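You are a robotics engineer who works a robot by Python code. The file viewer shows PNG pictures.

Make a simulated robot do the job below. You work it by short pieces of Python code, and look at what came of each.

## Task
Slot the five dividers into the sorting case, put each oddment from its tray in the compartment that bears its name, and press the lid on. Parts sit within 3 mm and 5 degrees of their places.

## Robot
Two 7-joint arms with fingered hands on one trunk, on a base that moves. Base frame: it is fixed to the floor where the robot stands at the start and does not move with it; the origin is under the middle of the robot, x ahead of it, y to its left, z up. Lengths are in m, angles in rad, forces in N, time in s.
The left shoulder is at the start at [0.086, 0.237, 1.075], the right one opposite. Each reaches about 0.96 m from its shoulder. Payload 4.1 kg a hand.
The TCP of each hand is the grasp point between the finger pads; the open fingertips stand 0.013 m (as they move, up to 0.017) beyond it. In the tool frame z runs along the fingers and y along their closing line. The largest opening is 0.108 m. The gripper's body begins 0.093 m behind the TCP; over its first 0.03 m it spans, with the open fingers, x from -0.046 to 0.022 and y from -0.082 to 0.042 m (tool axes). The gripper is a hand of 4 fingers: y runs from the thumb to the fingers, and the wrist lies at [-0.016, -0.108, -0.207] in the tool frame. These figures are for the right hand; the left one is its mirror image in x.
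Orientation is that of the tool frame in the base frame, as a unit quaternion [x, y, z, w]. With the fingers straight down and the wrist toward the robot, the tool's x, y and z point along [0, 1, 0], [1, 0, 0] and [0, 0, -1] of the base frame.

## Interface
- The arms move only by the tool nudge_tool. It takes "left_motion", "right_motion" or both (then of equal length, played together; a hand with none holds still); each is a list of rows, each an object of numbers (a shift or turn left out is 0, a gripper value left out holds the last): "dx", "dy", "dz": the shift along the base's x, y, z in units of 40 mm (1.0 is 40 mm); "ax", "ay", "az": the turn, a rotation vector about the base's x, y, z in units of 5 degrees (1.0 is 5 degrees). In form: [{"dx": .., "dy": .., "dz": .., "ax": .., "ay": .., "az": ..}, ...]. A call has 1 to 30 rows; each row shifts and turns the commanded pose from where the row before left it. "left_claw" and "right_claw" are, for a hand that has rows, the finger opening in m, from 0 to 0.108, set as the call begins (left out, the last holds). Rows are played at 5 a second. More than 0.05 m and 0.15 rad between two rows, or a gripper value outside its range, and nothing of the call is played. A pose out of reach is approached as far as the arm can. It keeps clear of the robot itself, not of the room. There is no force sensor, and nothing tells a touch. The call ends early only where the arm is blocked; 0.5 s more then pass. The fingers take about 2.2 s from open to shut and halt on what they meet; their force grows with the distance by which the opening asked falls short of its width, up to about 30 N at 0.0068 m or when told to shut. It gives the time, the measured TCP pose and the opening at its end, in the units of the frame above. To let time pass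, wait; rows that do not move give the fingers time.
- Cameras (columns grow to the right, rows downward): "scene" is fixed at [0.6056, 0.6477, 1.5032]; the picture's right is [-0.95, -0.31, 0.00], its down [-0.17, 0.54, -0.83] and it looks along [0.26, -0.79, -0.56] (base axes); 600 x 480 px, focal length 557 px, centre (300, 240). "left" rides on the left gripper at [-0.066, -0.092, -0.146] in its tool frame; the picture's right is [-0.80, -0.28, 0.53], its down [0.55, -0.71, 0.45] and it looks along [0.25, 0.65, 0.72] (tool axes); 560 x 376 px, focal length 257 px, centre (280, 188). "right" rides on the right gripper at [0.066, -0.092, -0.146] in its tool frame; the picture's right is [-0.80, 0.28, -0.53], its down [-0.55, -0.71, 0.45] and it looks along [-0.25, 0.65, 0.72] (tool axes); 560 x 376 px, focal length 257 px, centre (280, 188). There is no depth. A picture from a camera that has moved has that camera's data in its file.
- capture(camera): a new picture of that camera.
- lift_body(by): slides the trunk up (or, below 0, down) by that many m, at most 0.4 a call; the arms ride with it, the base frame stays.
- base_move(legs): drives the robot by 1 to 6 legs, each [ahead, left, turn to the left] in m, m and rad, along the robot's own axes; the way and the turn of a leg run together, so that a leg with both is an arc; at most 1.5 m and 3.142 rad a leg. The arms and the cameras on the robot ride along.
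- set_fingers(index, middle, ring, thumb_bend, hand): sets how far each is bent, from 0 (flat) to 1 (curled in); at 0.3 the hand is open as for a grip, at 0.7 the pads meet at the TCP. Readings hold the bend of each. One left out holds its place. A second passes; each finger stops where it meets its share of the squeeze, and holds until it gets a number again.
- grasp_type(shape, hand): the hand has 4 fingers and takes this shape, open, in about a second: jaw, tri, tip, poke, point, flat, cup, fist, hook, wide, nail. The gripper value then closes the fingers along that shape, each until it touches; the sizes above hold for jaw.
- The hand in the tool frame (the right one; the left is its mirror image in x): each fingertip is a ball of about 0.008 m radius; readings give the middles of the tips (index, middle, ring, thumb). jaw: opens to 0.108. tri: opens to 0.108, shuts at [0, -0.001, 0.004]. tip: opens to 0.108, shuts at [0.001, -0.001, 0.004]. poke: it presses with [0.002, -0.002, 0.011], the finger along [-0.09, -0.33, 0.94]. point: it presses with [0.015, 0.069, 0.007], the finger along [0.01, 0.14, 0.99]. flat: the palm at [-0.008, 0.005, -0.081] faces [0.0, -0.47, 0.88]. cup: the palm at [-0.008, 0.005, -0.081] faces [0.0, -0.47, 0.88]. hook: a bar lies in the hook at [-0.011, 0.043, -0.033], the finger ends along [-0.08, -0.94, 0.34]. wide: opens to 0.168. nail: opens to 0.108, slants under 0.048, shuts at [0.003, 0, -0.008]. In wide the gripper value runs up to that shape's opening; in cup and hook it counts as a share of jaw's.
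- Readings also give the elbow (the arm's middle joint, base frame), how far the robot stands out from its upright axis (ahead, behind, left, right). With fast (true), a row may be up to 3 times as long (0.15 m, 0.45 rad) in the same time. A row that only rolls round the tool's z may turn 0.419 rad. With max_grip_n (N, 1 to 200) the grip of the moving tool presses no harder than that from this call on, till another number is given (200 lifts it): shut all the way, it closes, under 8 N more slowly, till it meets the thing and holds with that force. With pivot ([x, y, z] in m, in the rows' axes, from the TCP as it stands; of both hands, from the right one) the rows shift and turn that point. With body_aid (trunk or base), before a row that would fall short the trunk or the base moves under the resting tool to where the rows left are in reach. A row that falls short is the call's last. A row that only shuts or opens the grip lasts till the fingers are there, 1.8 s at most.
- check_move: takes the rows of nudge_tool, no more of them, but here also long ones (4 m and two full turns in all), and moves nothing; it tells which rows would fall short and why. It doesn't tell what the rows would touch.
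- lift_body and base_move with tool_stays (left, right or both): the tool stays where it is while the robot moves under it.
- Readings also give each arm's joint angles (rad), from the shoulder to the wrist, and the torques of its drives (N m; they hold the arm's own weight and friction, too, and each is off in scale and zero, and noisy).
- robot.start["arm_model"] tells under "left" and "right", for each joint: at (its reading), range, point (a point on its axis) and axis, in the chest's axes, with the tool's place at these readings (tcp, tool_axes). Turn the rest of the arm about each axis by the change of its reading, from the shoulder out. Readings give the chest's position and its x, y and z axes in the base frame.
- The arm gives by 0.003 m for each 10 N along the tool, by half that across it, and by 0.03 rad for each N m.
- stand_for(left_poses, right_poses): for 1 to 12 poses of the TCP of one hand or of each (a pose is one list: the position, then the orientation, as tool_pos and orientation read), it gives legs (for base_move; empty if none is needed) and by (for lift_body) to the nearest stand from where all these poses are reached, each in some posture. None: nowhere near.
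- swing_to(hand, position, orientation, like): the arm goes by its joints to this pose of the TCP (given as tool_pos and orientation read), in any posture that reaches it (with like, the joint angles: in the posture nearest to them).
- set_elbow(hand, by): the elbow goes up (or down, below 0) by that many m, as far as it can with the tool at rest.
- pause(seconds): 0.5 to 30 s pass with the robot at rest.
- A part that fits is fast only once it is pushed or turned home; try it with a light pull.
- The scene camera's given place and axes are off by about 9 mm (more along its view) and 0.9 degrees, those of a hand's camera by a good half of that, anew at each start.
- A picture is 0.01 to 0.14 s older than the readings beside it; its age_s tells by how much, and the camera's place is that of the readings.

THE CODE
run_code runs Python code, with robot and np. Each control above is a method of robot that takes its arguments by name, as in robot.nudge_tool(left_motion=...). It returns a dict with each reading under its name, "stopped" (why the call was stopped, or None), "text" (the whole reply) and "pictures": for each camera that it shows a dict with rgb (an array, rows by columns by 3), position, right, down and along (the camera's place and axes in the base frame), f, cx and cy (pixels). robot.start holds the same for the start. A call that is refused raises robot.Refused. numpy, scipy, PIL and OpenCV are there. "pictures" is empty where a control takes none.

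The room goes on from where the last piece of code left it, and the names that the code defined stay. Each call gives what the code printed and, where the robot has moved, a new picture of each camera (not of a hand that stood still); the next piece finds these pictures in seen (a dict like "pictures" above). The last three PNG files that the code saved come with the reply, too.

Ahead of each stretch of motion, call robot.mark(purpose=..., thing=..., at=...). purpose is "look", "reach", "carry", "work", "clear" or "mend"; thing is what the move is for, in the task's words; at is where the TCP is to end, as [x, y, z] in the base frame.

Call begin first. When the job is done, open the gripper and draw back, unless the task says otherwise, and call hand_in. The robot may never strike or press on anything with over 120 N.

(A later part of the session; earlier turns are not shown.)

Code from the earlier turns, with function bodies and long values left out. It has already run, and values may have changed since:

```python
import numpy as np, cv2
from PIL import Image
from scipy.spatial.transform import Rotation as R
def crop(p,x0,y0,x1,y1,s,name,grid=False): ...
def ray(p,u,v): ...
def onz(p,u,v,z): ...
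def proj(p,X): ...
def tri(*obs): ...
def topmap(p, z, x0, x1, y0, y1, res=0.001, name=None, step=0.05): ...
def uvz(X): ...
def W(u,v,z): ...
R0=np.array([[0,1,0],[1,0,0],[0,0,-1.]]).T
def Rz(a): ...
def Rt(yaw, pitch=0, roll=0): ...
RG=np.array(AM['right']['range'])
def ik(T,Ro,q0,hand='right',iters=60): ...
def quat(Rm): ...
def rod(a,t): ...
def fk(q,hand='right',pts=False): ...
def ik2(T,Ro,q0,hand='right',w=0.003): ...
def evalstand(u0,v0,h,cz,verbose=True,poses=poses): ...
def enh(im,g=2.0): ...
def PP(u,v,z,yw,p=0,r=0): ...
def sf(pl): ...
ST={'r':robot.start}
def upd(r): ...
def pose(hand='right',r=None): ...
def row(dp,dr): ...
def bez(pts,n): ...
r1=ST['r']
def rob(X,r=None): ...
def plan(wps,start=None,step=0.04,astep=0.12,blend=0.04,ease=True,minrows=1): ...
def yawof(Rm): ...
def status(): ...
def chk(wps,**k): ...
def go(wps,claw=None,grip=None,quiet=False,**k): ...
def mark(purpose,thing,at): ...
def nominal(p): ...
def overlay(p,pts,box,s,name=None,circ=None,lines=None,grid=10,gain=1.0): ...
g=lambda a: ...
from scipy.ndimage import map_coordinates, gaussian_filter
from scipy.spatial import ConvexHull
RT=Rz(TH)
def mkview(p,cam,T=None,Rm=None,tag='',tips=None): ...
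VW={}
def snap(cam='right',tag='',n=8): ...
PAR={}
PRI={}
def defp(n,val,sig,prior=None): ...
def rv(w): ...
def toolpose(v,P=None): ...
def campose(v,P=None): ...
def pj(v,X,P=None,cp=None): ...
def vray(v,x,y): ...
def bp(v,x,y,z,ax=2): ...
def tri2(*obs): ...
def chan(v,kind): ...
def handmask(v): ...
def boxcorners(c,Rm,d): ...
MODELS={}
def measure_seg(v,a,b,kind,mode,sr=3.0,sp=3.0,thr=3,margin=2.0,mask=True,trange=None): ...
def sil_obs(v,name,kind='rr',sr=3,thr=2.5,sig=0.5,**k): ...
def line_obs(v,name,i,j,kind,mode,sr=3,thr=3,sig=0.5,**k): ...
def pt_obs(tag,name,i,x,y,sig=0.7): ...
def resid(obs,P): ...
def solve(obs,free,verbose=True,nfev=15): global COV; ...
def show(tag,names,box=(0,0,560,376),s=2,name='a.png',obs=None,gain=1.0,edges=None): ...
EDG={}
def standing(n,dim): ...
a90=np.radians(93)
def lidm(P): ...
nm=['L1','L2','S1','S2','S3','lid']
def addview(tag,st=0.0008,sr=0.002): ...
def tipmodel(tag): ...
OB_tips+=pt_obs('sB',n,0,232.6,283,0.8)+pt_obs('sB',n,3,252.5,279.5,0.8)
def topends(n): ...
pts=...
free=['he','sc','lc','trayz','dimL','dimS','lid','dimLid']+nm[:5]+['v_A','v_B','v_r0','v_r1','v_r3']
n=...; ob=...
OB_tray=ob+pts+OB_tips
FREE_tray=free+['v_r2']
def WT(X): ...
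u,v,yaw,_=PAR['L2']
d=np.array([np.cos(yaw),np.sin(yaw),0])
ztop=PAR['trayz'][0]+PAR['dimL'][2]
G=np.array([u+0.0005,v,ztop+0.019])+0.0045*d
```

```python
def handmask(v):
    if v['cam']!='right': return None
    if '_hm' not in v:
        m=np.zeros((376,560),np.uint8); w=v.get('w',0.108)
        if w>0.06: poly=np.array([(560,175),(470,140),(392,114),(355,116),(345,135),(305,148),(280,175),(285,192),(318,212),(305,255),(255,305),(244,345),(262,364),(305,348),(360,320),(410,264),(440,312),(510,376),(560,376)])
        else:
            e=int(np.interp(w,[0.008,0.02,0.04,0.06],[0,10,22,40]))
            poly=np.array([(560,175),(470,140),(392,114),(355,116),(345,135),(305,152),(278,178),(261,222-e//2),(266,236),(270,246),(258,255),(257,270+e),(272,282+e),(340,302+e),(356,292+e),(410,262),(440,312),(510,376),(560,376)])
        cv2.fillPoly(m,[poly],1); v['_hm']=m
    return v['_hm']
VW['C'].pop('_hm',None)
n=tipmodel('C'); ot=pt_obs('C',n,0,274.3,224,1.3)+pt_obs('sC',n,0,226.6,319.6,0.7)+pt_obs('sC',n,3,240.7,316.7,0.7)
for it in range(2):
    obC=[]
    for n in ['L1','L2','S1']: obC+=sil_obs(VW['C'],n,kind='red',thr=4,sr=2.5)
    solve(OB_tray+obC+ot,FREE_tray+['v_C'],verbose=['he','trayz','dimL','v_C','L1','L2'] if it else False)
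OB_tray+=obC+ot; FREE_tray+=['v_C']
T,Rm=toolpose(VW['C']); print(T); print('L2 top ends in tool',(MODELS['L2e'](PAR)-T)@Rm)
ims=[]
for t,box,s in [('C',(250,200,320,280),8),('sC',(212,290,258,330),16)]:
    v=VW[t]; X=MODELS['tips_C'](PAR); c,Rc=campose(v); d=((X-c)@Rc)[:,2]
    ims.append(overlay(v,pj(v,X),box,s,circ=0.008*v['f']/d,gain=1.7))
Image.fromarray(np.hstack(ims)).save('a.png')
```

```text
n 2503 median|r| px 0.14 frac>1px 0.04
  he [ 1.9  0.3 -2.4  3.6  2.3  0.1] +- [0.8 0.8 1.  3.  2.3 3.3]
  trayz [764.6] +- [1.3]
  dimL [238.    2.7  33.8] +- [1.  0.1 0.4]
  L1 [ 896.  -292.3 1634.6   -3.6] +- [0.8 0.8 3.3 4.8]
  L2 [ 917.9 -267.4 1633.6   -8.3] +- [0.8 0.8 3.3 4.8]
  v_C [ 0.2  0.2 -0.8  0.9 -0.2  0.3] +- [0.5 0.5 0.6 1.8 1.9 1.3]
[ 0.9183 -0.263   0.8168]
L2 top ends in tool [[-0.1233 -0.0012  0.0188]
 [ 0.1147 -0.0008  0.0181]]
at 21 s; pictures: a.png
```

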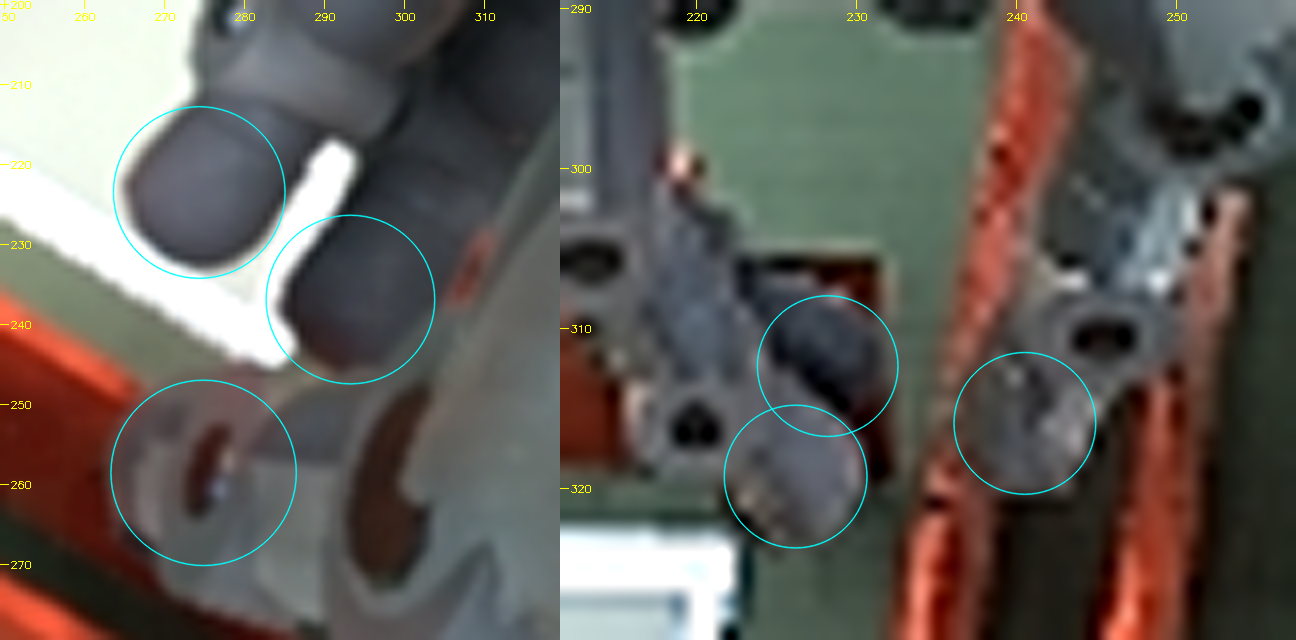

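```python
def rel(d,w=(0,0,0),n=None,claw=None,grip=None,step=0.01,quiet=False,**kw):
    d=RT@np.asarray(d,float); w=RT@np.asarray(w,float)
    n=n or max(1,int(np.ceil(max(np.linalg.norm(d)/step,np.linalg.norm(w)/0.1))))
    if claw is not None: kw['right_claw']=float(claw)
    if grip is not None: kw['max_grip_n']=grip
    r=upd(robot.nudge_tool(right_motion=[row(d/n,w/n)]*n,**kw))
    if not quiet: status()
    return r
def grip(w,f=None,quiet=False): return rel([0,0,0],n=1,claw=w,grip=f,quiet=quiet)
rel([-0.0003,0,-0.0205],step=0.007)
snap('right','D'); addview('D')
grip(0.0,20)
snap('right','E'); addview('E'); snap('scene','sE',16)
Image.fromarray(np.vstack([show('D',['L1','L2'],(110,130,430,370),3,None),show('E',['L1','L2'],(110,130,430,370),3,None)])).save('a.png')
show('sE',['L1','L2'],(205,260,280,390),7,'b.png');
```

```text
t 21.8 uvz [ 0.9171 -0.2623  0.7955] yaw 3.75 tilt [-0.11 -0.34  0.  ] w 0.0091 q [0.654, 0.377, -1.606, 1.941, 0.017, -1.765, 1.974] elbow [ 0.9  -0.61  1.02] chest z 1.3088
  tips [[0.009, 0.0121, 0.0037], [-0.0091, 0.0109, 0.0034], [-0.027, -0.0081, -0.0601], [-0.0002, -0.0126, 0.003]] bend [0.67, 0.67, 0.95, 0.67] tq [13.49, 1.73, 6.03, 6.15, -1.7, -0.32, 0.02]
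t 22.9 uvz [ 0.9173 -0.2624  0.7957] yaw 3.75 tilt [-0.2  -0.28  0.  ] w 0.0002 q [0.654, 0.379, -1.606, 1.941, 0.017, -1.763, 1.974] elbow [ 0.91 -0.61  1.02] chest z 1.3088
  tips [[0.01, 0.0072, 0.0034], [-0.0088, 0.0053, 0.0047], [-0.0268, -0.0069, -0.0621], [0.0011, -0.008, 0.0027]] bend [0.7, 0.71, 0.97, 0.69] tq [13.52, 1.36, 5.83, 5.95, -1.75, -0.41, 0.06]
at 23 s; pictures: scene, right, a.png, b.png
```

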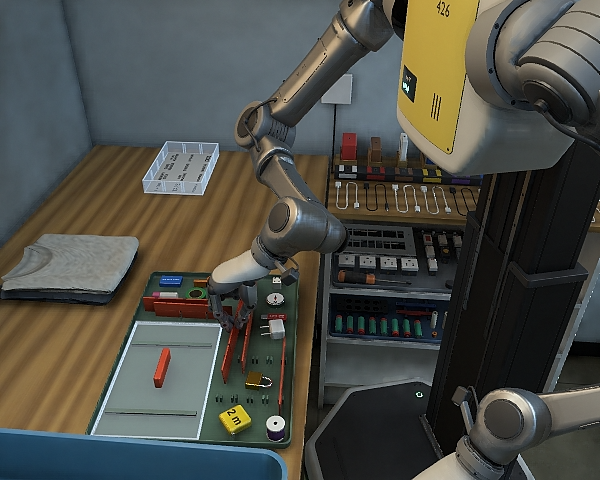

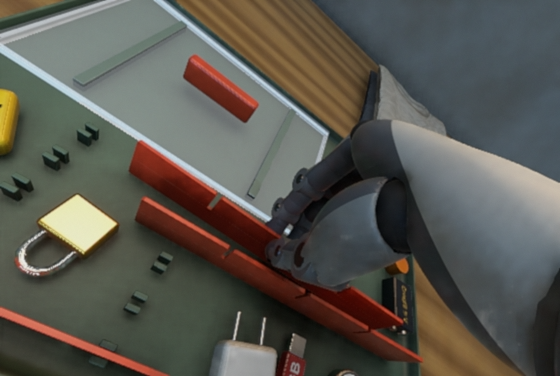

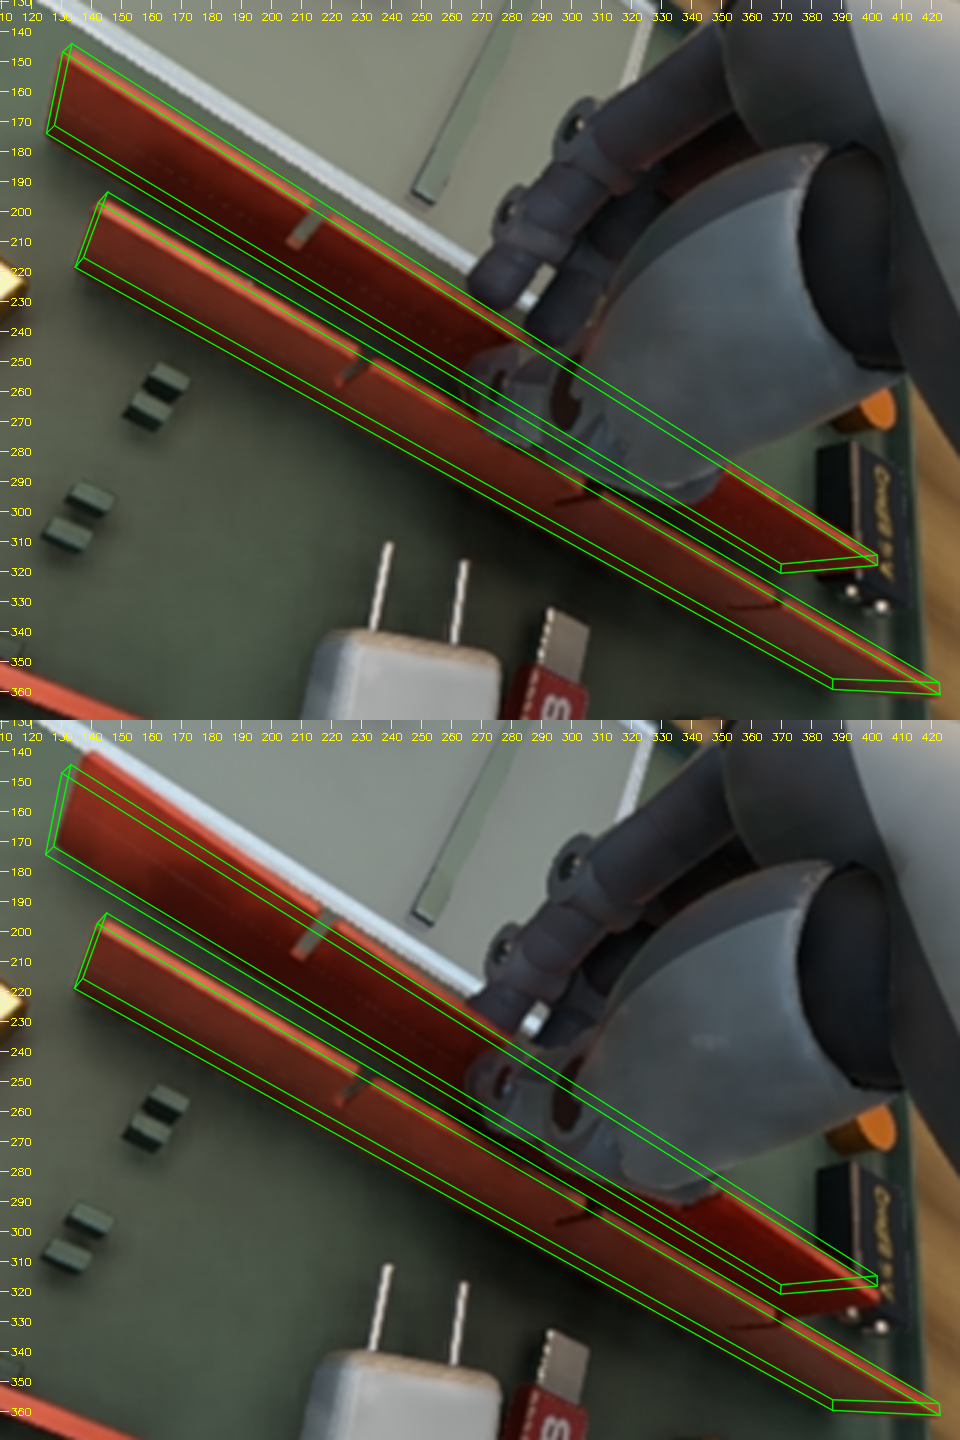

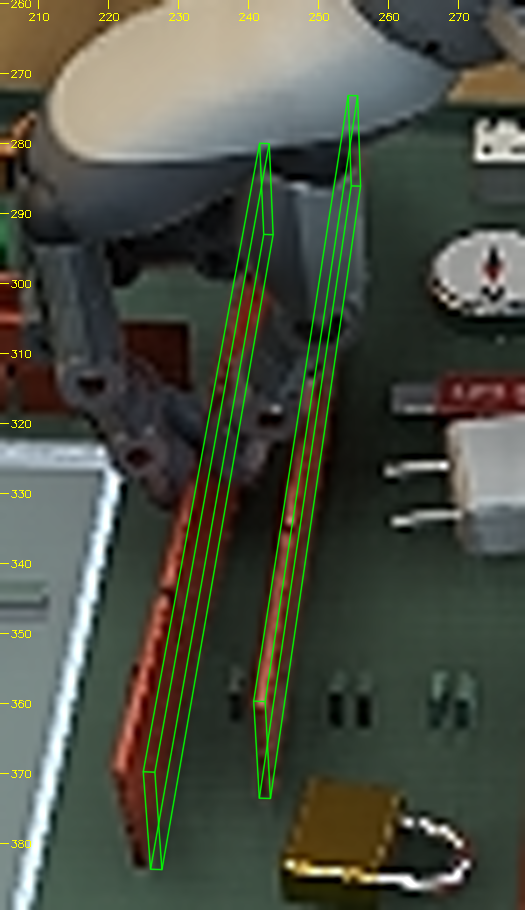

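```python
mark('carry','first long divider',W(1.22,-0.933,0.80))
r=upd(robot.nudge_tool(right_motion=[row([0,0,z],[0,0,0]) for z in (0.005,0.008,0.012,0.018,0.017,0.01)])); status()
snap('right','F'); addview('F'); snap('scene','sF',16)
show('F',['L1','lid'],(0,0,560,376),2,'a.png'); crop(VW['sF'],190,220,290,390,6,'b.png',10);
```

```text
t 24.6 uvz [ 0.9172 -0.2618  0.8658] yaw 3.75 tilt [-0.14 -0.18  0.  ] w 0.0004 q [0.698, 0.384, -1.522, 2.115, 0.08, -1.934, 1.922] elbow [ 0.92 -0.61  1.04] chest z 1.3077
  tips [[0.009, 0.0058, 0.0036], [-0.0131, 0.0033, 0.0033], [-0.0271, -0.0041, -0.0714], [0.0006, -0.0078, 0.0027]] bend [0.7, 0.71, 1.0, 0.7] tq [14.6, 0.66, 6.13, 5.13, -1.61, -0.39, -0.07]
at 25 s; pictures: scene, right, a.png, b.png
```

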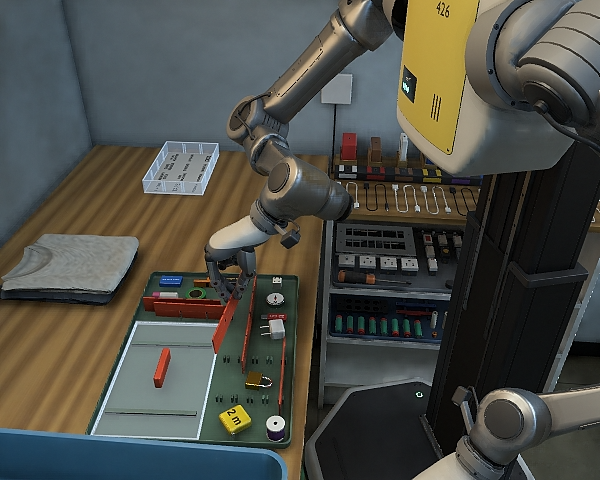

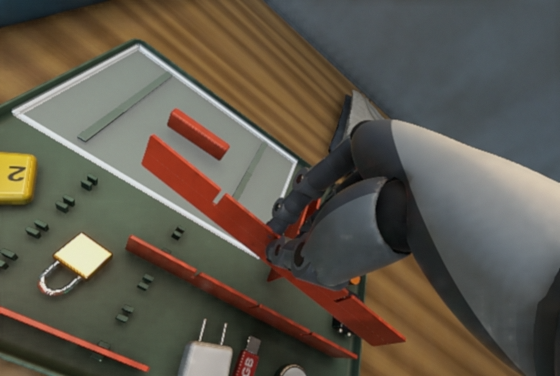

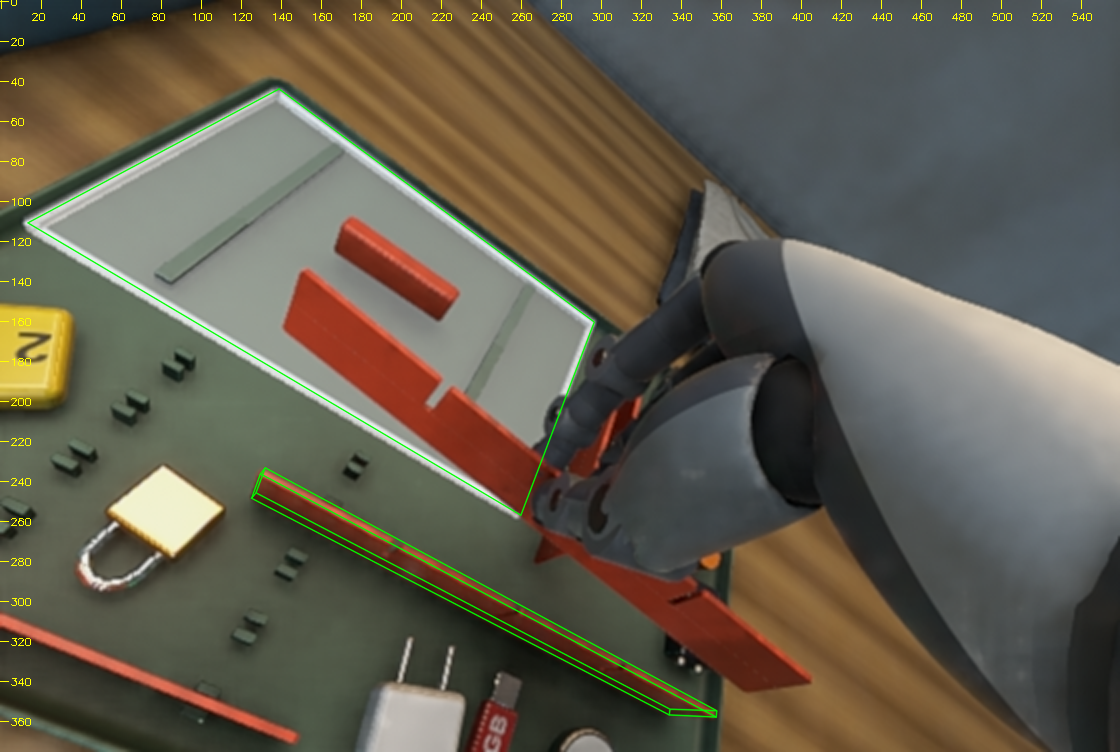

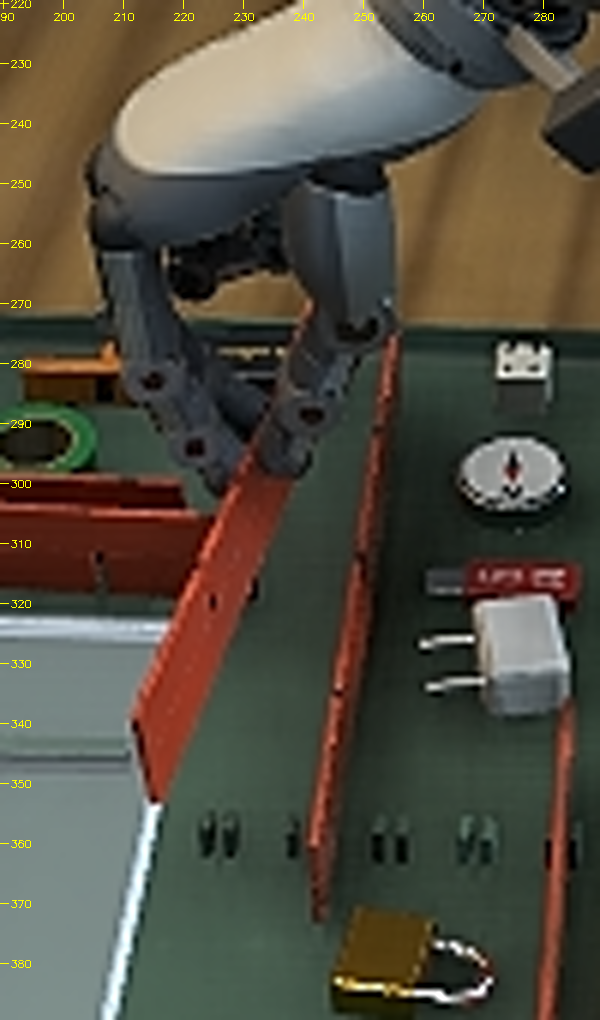

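```python
# held plate: params = top-centre point in tool frame, rotvec in tool frame; plate axes: x along length, y normal, z down
def plate_pts(P,dim,notch_top):
    L=P[dim][0]; t=P['dimL'][1]; h=P['dimL'][2]
    X=boxcorners(np.array([0,0,h/2]),np.eye(3),[L,t,h])
    return X
def held(name,tag,dim,par=None):
    par=par or name
    def f(P):
        T,Rm=toolpose(VW[tag],P); h=P[par]
        return T+(plate_pts(P,dim,True)@rv(h[3:]).T+h[:3])@Rm.T
    MODELS[name]=f
defp('hF',[-0.0043,-0.001,-0.002,0.1,0,0.15],[.003,.002,.003,.3,.1,.3]); held('hF','F','dimL')
# corner index: 4*(x>0)+2*(y>0)+(z>0)
o=pt_obs('F','hF',6,151,134.5,1)+pt_obs('F','hF',5,141,163.5,1)+pt_obs('F','hF',0,405,341,1)+pt_obs('F','hF',1,373,345.5,1)+pt_obs('sF','hF',6,211.3,339,1)+pt_obs('sF','hF',5,216,353.5,1)
solve(o,['hF'])
def static_obs(tag,names,**k):
    ob=[]
    for n in names: ob+=sil_obs(VW[tag],n,kind='red',thr=4,**k)
    return ob
for it in range(3):
    ob=static_obs('F',['hF','L1','S1'],sr=2.5)+static_obs('sF',['hF'],sr=2,sig=0.8)
    solve(ob,['hF','v_F'],verbose=it==2)
print(np.degrees(PAR['hF'][3:]))
show('F',['hF'],(110,110,430,370),3,'a.png',ob);show('sF',['hF'],(190,220,290,390),6,'b.png',ob);
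```

```text
n 12 median|r| px 0.91 frac>1px 0.33
  hF [ -4.9  -1.2  -2.4  45.4 -22.  150.6] +- [ 0.6  0.6  0.7 24.7  7.6  5.2]
n 472 median|r| px 0.13 frac>1px 0.03
  hF [ -5.7   0.8   0.   76.5   1.  138. ] +- [0.4 0.3 0.4 8.2 5.6 3.8]
  v_F [ 0.3 -0.4  0.7 -0.3 -0.3  0.2] +- [0.2 0.2 0.4 1.8 1.8 0.7]
[4.3805 0.058  7.9053]
at 25 s; pictures: a.png, b.png
```

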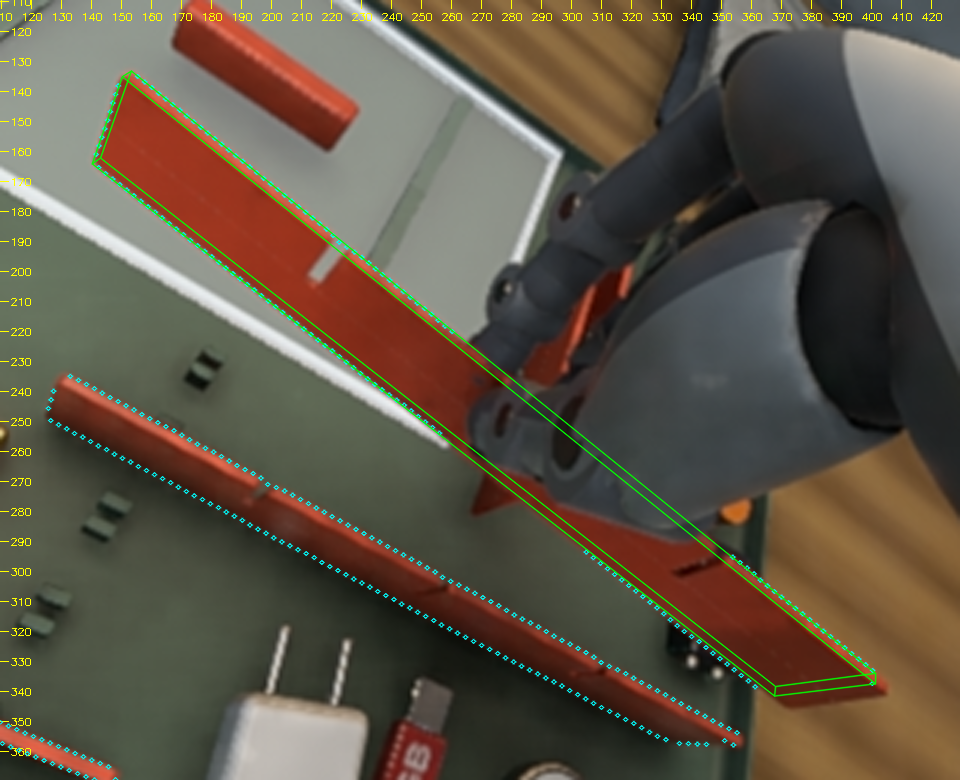

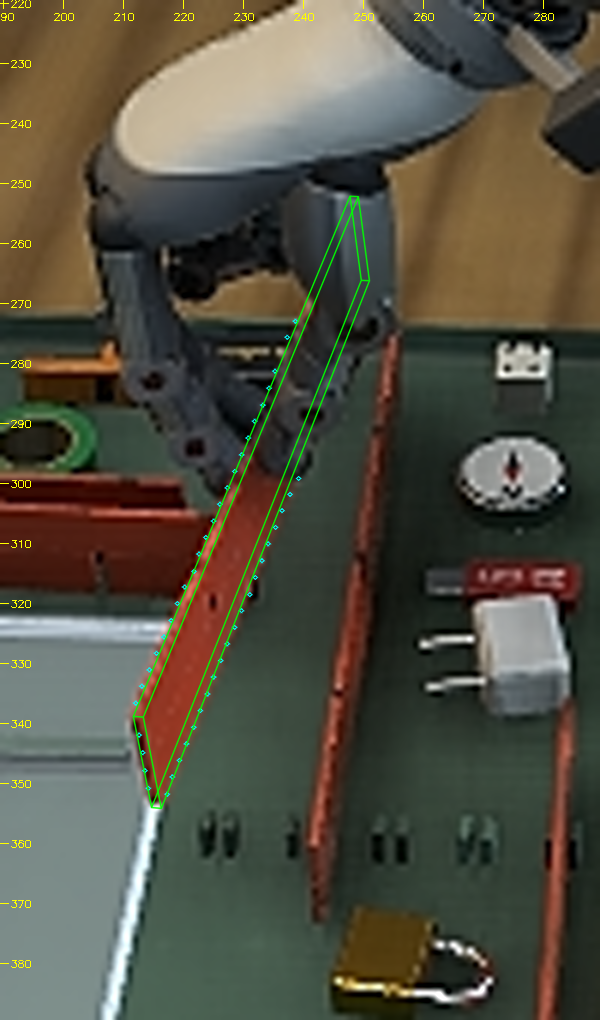

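```python
defp('notchL',[0.0605,0.0022,0.017],[0.002,0.001,0.002]); defp('notchS',[0.025,0.0022,0.017],[0.002,0.001,0.002])
def subboxes(name,dim):
    # upper (long) or lower (short) halves between notches; derived from the 8 corners of the whole plate
    long=dim=='dimL'; nn=4 if long else 3
    for k in range(nn):
        def f(P,k=k):
            X=MODELS[name](P); c=X.mean(0); ex=X[4]-X[0]; L=np.linalg.norm(ex); ex=ex/L; ey=X[2]-X[0]; ez=X[1]-X[0]
            if ez[2]<0: ez=-ez
            h=np.linalg.norm(ez); ez=ez/h; t=np.linalg.norm(ey); ey=ey/t
            p,w,d=P['notchL' if long else 'notchS']; cs=[-p,0,p] if long else [-p,p]
            lo=[-L/2]+[x+w for x in cs]; hi=[x-w for x in cs]+[L/2]
            zc=(h/2-d/2)*(1 if long else -1)
            return boxcorners(c+ex*(lo[k]+hi[k])/2+ez*zc,np.array([ex,ey,ez]).T,[hi[k]-lo[k],t,d])
        MODELS[name+'_%d'%k]=f
    return [name+'_%d'%k for k in range(nn)]
def notch_obs(tag,name,dim,sr=1.5,**k):
    ob=[]; subs=subboxes(name,dim); v=VW[tag]
    for kk,n in enumerate(subs):
        for o in sil_obs(v,n,kind='red',thr=6,sr=sr,sp=2.0,**k):
            i,j=o[3],o[4]
            if i//2==j//2 and not((kk==0 and i<4) or (kk==len(subs)-1 and i>=4)): ob.append(o)
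    return ob
oF=pt_obs('F','hF',0,405,341,0.7)+pt_obs('F','hF',1,373,345.5,0.7)
for it in range(3):
    ob=[]
    for t in('A','B','C','D'):
        ob+=static_obs(t,nm[:5] if t in 'AB' else ['L1','L2','S1'],sr=2.5)+notch_obs(t,'L1','dimL')+notch_obs(t,'L2','dimL')
    for t in('r0','r1','r2','r3','s0','l0'): ob+=static_obs(t,nm[:5],sr=2,sig=1.0)
    ob+=static_obs('F',['hF','L1','S1'],sr=4 if it==0 else 2.5)+static_obs('sF',['hF'],sr=2,sig=1.0)+notch_obs('F','hF','dimL')+notch_obs('F','L1','dimL')
    solve(ob+pts+OB_tips+ot+(oF if it==0 else []),FREE_tray+['hF','v_F','v_D','notchL'],verbose=['he','trayz','dimL','dimS','hF','notchL','L1','L2','v_D','v_F'] if it==2 else False,nfev=6)
OB_tray=ob+pts+OB_tips+ot; FREE_tray+=['hF','v_F','v_D','notchL']
print(np.degrees(PAR['hF'][3:]))
show('F',['hF'],(110,110,430,370),3,'a.png',ob);show('D',['L2'],(110,110,430,370),3,'b.png',ob);
```

```text
n 3507 median|r| px 0.15 frac>1px 0.04
  he [ 1.9  0.3 -3.1  5.8  3.7  0.5] +- [0.7 0.8 0.9 2.8 1.8 3.2]
  trayz [765.] +- [1.1]
  dimL [237.8   2.7  33.7] +- [0.9 0.1 0.3]
  dimS [147.8   3.   36. ] +- [0.7 1.  5. ]
  L1 [ 895.3 -291.9 1634.4   -3.9] +- [0.7 0.7 3.2 4.1]
  L2 [ 917.2 -266.9 1632.6   -6.6] +- [0.7 0.7 3.2 4.6]
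  hF [ -4.7   0.7  -0.4  86.8  -9.7 148. ] +- [0.6 0.6 0.9 9.6 3.9 3.9]
  v_F [ 0.2 -0.4  0.3 -0.5 -0.4  0. ] +- [0.4 0.4 0.5 1.9 1.9 1.1]
  v_D [0.3 0.2 0.2 1.1 0.9 0.3] +- [0.4 0.4 0.5 1.6 1.8 1. ]
  notchL [59.6  1.9 17. ] +- [0.3 0.1 2. ]
[ 4.971  -0.5582  8.48  ]
at 25 s; pictures: a.png, b.png
```

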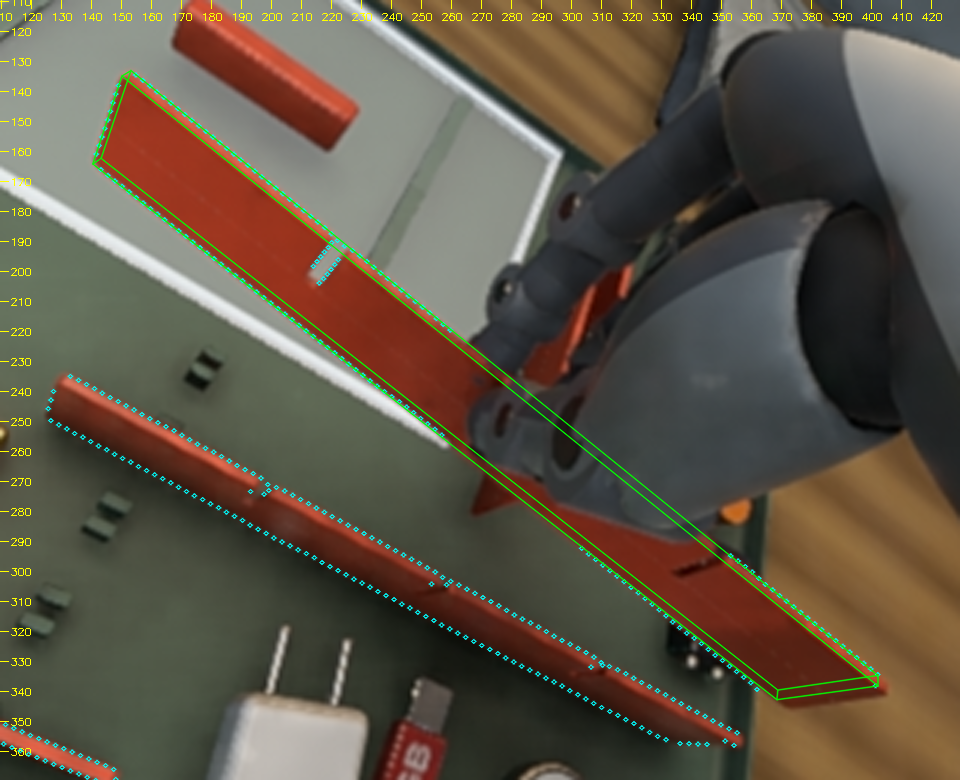

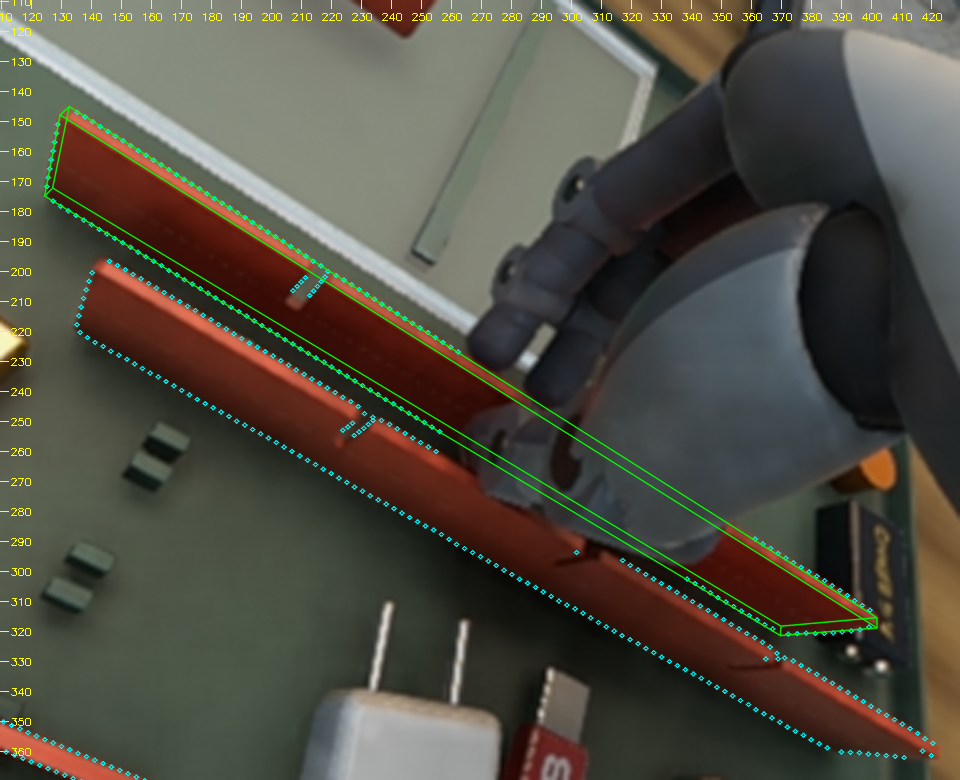

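```python
def chan(v,kind):
    key='_c2_'+kind
    if key not in v:
        f=v['rgb'].astype(np.float32)
        c={'red':lambda:f[...,0]-1.6*f[...,1],'gray':lambda:f.mean(-1),'blue':lambda:f[...,2],'R':lambda:f[...,0],'G':lambda:f[...,1]}[kind]()
        v[key]=gaussian_filter(c,0.5)
    return v[key]
for it in range(3):
    ob=[]
    for t in('A','B','C','D'):
        ob+=static_obs(t,nm[:5] if t in 'AB' else ['L1','L2','S1'],sr=2.5)+notch_obs(t,'L1','dimL')+notch_obs(t,'L2','dimL')
    for t in('r0','r1','r2','r3','s0','l0'): ob+=static_obs(t,nm[:5],sr=2,sig=1.0)
    ob+=static_obs('F',['hF','L1','S1'],sr=4.5 if it==0 else 2.5)+static_obs('sF',['hF'],sr=2,sig=1.0)+notch_obs('F','hF','dimL')+notch_obs('F','L1','dimL')
    solve(ob+pts+OB_tips+ot+(oF if it==0 else []),FREE_tray,verbose=['he','trayz','dimL','dimS','hF','notchL','L1','L2','v_D','v_F'] if it==2 else False,nfev=6)
OB_tray=ob+pts+OB_tips+ot
print(np.degrees(PAR['hF'][3:]))
show('F',['hF'],(110,110,430,370),3,'a.png',ob);
```

```text
n 3615 median|r| px 0.21 frac>1px 0.10
  he [ 2.2  0.3 -1.7  2.3  0.4  0.9] +- [0.7 0.7 0.9 2.6 1.8 3.1]
  trayz [764.7] +- [1.1]
  dimL [237.9   3.1  32.7] +- [0.9 0.1 0.3]
  dimS [147.8   3.   36. ] +- [0.6 1.  5. ]
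  L1 [ 896.  -292.4 1634.    -1. ] +- [0.7 0.7 3.1 4.2]
  L2 [ 917.9 -267.6 1634.3   -4.4] +- [0.7 0.7 3.1 4.7]
  hF [ -4.9  -0.2  -1.2  86.  -24.1 157.1] +- [0.6 0.6 0.9 8.7 3.2 3.4]
  v_F [ 0.3 -0.4  0.4 -0.7  1.3 -0.6] +- [0.4 0.4 0.5 1.9 1.8 1.1]
  v_D [ 0.5 -0.   0.1  1.1 -0.9 -0.7] +- [0.4 0.4 0.5 1.6 1.7 1. ]
  notchL [59.8  1.9 17. ] +- [0.3 0.1 2. ]
[ 4.9279 -1.379   9.0011]
at 25 s; pictures: a.png
```

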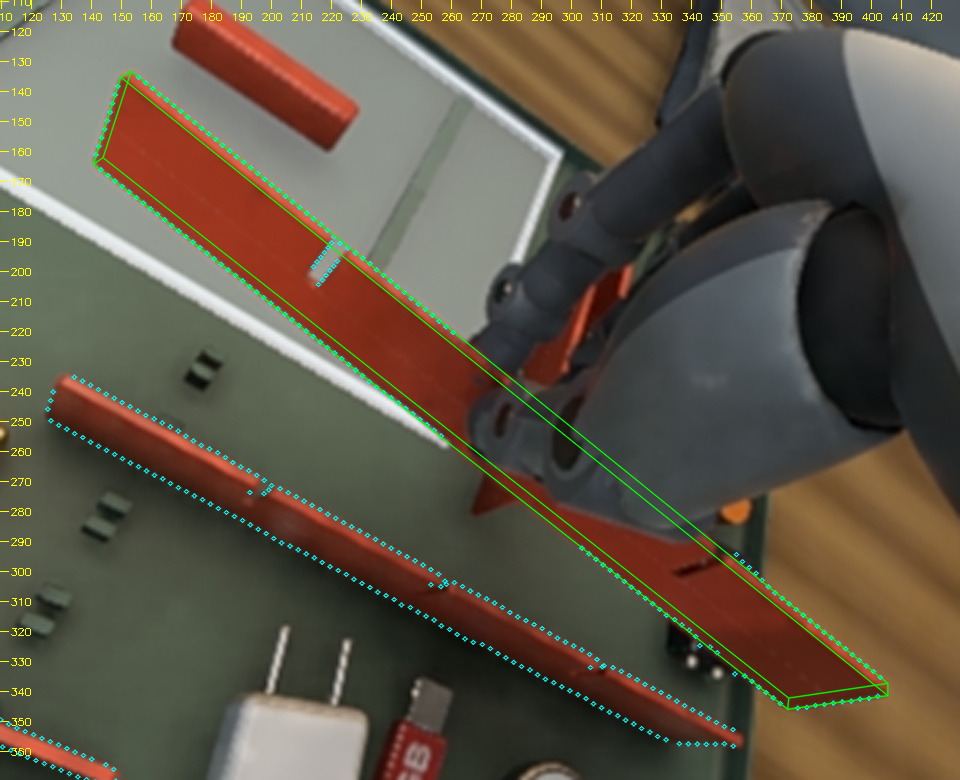

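```python
def chestpose(r=None):
    r=r or ST['r']; return RT.T@np.array(r['chest position']),RT.T@R.from_matrix(np.array(r['chest axes']).T).as_matrix()
def armpts(q):
    c,Rc=chestpose(); T,Ro,P,A=fk(q,'right',True); return c+Rc@T,Rc@Ro,c+P@Rc.T,A@Rc.T
T,Ro,P,A=armpts(ST['r']['right_joint angles']); print(T,P,A)
wr=P[5]; v=VW['sF']
ptsx=np.array([P[1],P[3],P[4],wr,P[6],T]+[wr+A[5]*s for s in(-0.12,-0.06,0.06,0.12)])
uv=pj(v,ptsx); print(uv.round(0))
overlay(v,uv,(190,0,420,300),4,'a.png',lines=[(uv[6],uv[9]),(uv[0],uv[1]),(uv[1],uv[3])],gain=1.4,grid=20)
print(v['f']/((wr-campose(v)[0])@campose(v)[1])[2],'px/m')
v=VW['s0']; T1,Ro1,P1_,A1=armpts(r1['right_joint angles'])
print(pj(VW['s0'],[[1.19,-0.937,0.80]]))
print(tri2(('s0',142,179.3),('r0',356.5,90)))
for uv in [(142,179.3),(201,181.8),(217.8,142.8),(166.3,141)]: print(bp(VW['s0'],*uv,0.80))
crop(VW['A'],400,260,530,376,7,'b.png',10);
```

```text
[ 0.9153 -0.2624  0.8685] [[ 0.6193 -0.5267  1.3084]
 [ 0.6539 -0.5914  1.3135]
 [ 0.7347 -0.6034  1.2328]
 [ 0.9175 -0.6021  1.0343]
 [ 0.8779 -0.5004  1.0188]
 [ 0.8069 -0.2848  1.0748]
 [ 0.8403 -0.2829  1.0311]] [[ 0.2803 -0.9128  0.297 ]
 [-0.6743 -0.4074 -0.6159]
 [ 0.7043 -0.1042 -0.7022]
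 [ 0.6843  0.3628  0.6325]
 [-0.5261  0.8463  0.0839]
 [ 0.7225  0.3928  0.569 ]
 [ 0.6062  0.0357 -0.7945]]
[[402. -12.]
 [259. 128.]
 [271. 157.]
 [297. 186.]
 [276. 210.]
 [233. 293.]
 [351. 211.]
 [325. 199.]
 [267. 172.]
 [235. 157.]]
639.206385868581 px/m
[[184.1967 154.2245]]
(array([ 1.2572, -0.7695,  0.8041]), [[-0.0, -0.1], [-0.0, 0.0]])
[ 1.2602 -0.7766  0.8   ]
[ 1.1036 -0.7804  0.8   ]
[ 1.1115 -1.0247  0.8   ]
[ 1.2664 -1.0195  0.8   ]
at 25 s; pictures: a.png, b.png
```

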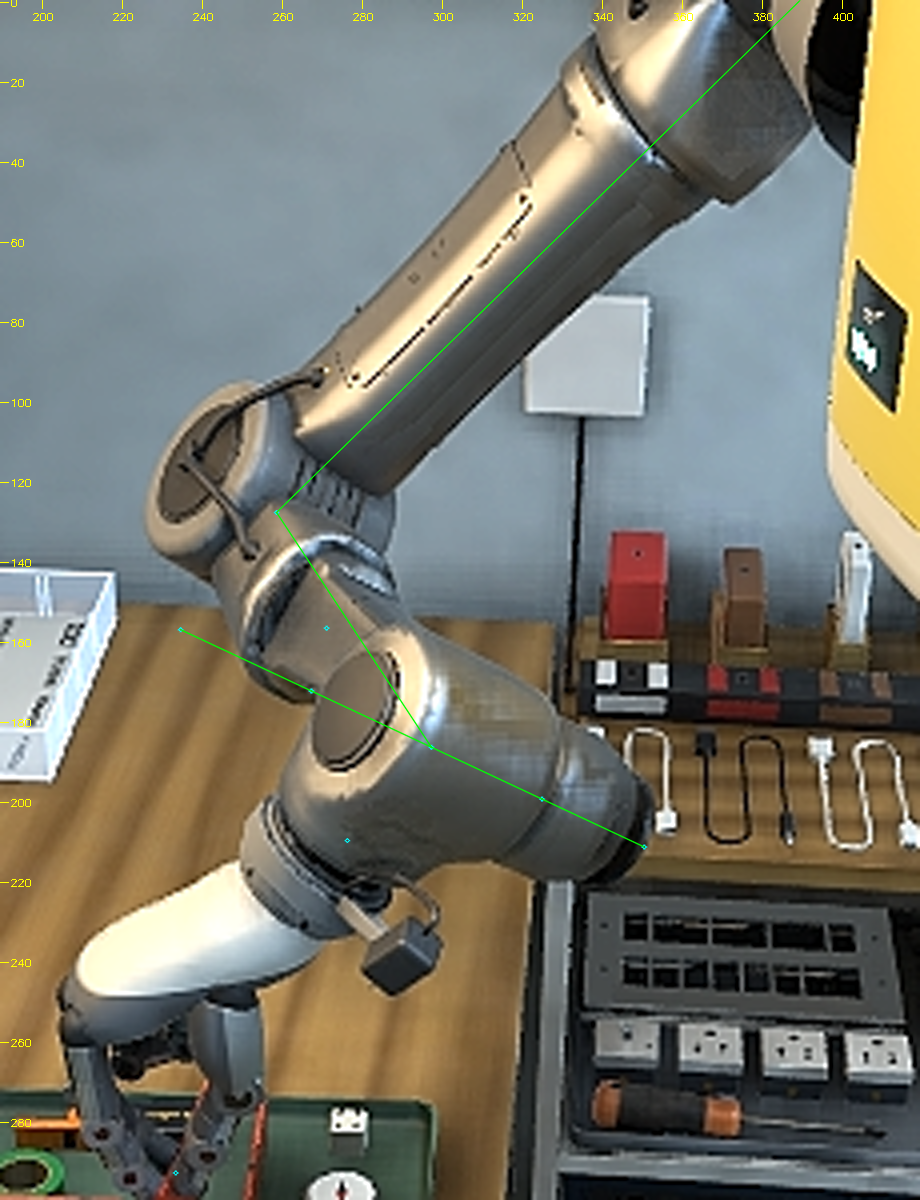

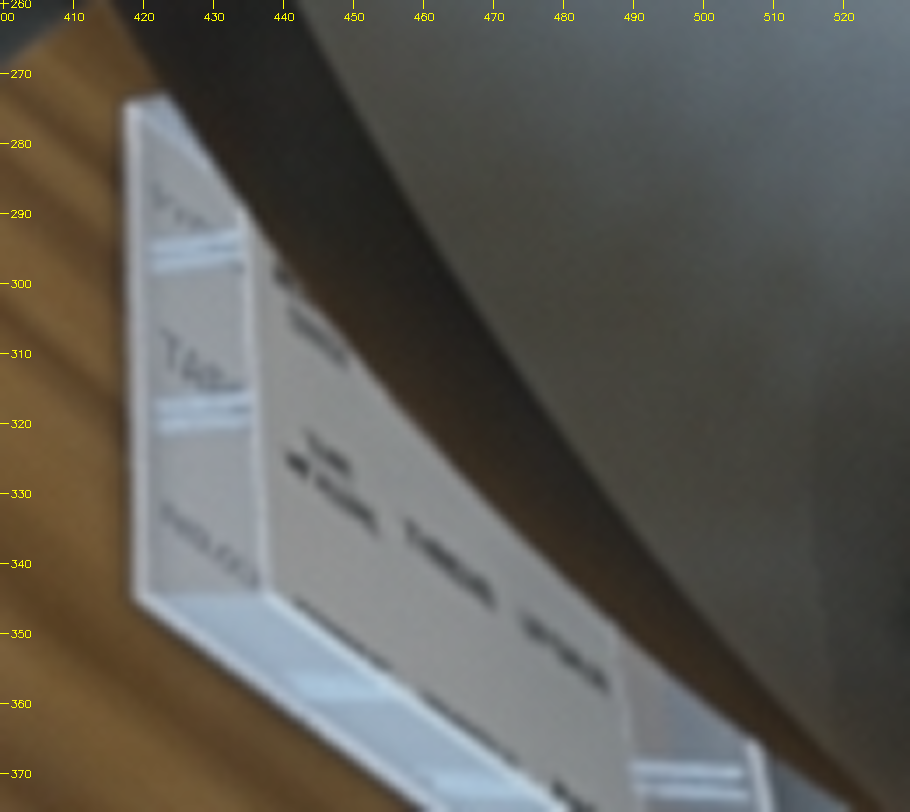

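```python
print('table right edge',bp(VW['s0'],327,157,.76),bp(VW['s0'],98,146,.76),bp(VW['r0'],391,96,.76))
R0t=R0.copy()
def plateR(yaw_deg): return Rz(np.radians(yaw_deg))@R0t     # plate axes in table frame
def tool_for(h,top,Rp):
    Rm=Rp@rv(h[3:]).T; return np.asarray(top)-Rm@h[:3],Rm
def Bp(T,Rm): return (RT@T,RT@Rm)
def envelope(q):
    T,Ro,P,A=armpts(q); wr=P[5]
    S=[('w6-',wr-A[5]*0.10,0.05),('w6+',wr+A[5]*0.02,0.052),('link',wr-A[5]*0.08+A[4]*-0.12,0.045),('fore',P[4],0.055),('elbow',P[3],0.075),('cam',T+Ro@[0.066,-0.092,-0.146],0.03),('flange',P[6]+(P[6]-wr)*0.6,0.048)]
    return S
def minv(q): return {n:round(float(p[1]-r),3) for n,p,r in envelope(q)}
def simik(poses_t,q=None):
    q=np.array(q if q is not None else ST['r']['right_joint angles']); c,Rc=chestpose(); out=[]
    for T,Rm in poses_t:
        Tc=Rc.T@(T-c); Rcc=Rc.T@Rm
        for it in range(6):
            t,r,P,A=fk(q,'right',True); e=np.r_[Tc-t,R.from_matrix(Rcc@r.T).as_rotvec()*0.3]
            J=np.vstack([np.cross(A,t-P).T,A.T*0.3]); Wj=np.ones(7)
            for _ in range(3):
                dq=Wj*(J.T@np.linalg.solve((J*Wj)@J.T+1e-5*np.eye(6),e)); bad=((q+dq<RG[:,0])&(dq<0))|((q+dq>RG[:,1])&(dq>0))
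                if not bad.any(): break
                Wj[bad]=0
            q=q+dq
        out.append(q.copy())
    return out
def simpath(wps,**k):
    rows,ps=plan(wps,**k); return simik([(RT.T@p,RT.T@r) for p,r in ps[1:]])
w1=Bp(*tool_for(PAR['hF'],[1.185,-0.79,0.92],plateR(1.5))); w2=Bp(*tool_for(PAR['hF'],[1.21,-0.897,0.85],plateR(1.5)))
for wps in ([w1],[w1,w2]):
    q=simpath(wps)[-1]; print(q.round(2),minv(q)); chk(wps)
```

```text
table right edge [ 0.786  -1.0489  0.76  ] [ 1.4946 -1.0451  0.76  ] [ 1.5207 -1.0656  0.76  ]
[ 0.46  1.63 -1.29  1.74  0.03 -0.24  1.77] {'w6-': -0.909, 'w6+': -0.873, 'link': -0.941, 'fore': -0.983, 'elbow': -1.013, 'cam': -0.772, 'flange': -0.864}
17 every row is in reach
[ 0.24  1.43 -1.06  1.24 -0.08  0.1   1.74] {'w6-': -1.013, 'w6+': -0.981, 'link': -1.007, 'fore': -1.016, 'elbow': -1.009, 'cam': -0.879, 'flange': -0.971}
21 every row is in reach
at 25 s; pictures: scene
```

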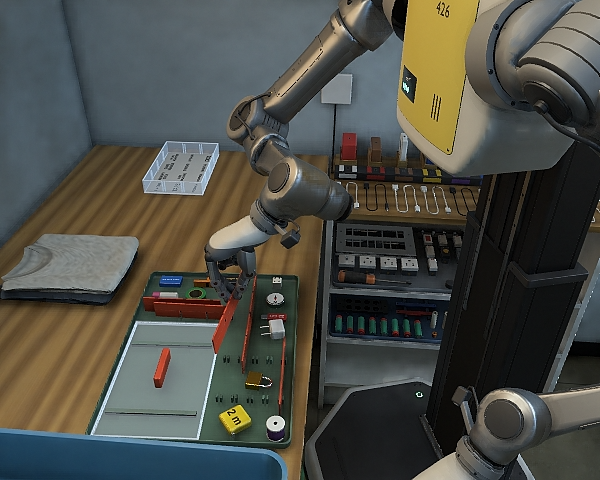

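```python
w1=Bp(*tool_for(PAR['hF'],[1.16,-0.72,0.905],plateR(1.5)))
q=simpath([w1])[-1]; print(q.round(2),minv(q))
go([w1]); print(minv(ST['r']['right_joint angles']))
snap('right','G'); addview('G'); snap('scene','sG',16)
crop(VW['G'],0,0,560,376,2,'a.png',20);
```

```text
[ 0.49  1.57 -1.32  1.91  0.01 -0.46  1.79] {'w6-': -0.841, 'w6+': -0.803, 'link': -0.893, 'fore': -0.955, 'elbow': -1.007, 'cam': -0.702, 'flange': -0.794}
STOPPED: stopped in row 15 (right hand): the arm was blocked; the commanded pose is now the measured one
t 29.1 uvz [ 1.1436 -0.6929  0.8944] yaw 10.70 tilt [-3.62  2.21 -0.07] w 0.0007 q [0.401, 1.534, -1.211, 1.972, 0.075, -0.539, 1.7] elbow [ 0.83 -0.94  1.29] chest z 1.3105
  tips [[0.0087, 0.0048, 0.0032], [-0.0096, 0.0045, 0.0033], [-0.0271, -0.0041, -0.0714], [0.0015, -0.0078, 0.0029]] bend [0.71, 0.71, 1.0, 0.69] tq [10.86, 19.23, 8.2, 1.65, -0.91, -0.14, 0.05]
  err mm [-15.7  22.2  -9.5] deg [0.94 1.59 0.33]
{'w6-': -0.813, 'w6+': -0.786, 'link': -0.877, 'fore': -0.949, 'elbow': -1.012, 'cam': -0.682, 'flange': -0.773}
at 29 s; pictures: scene, right, a.png
```

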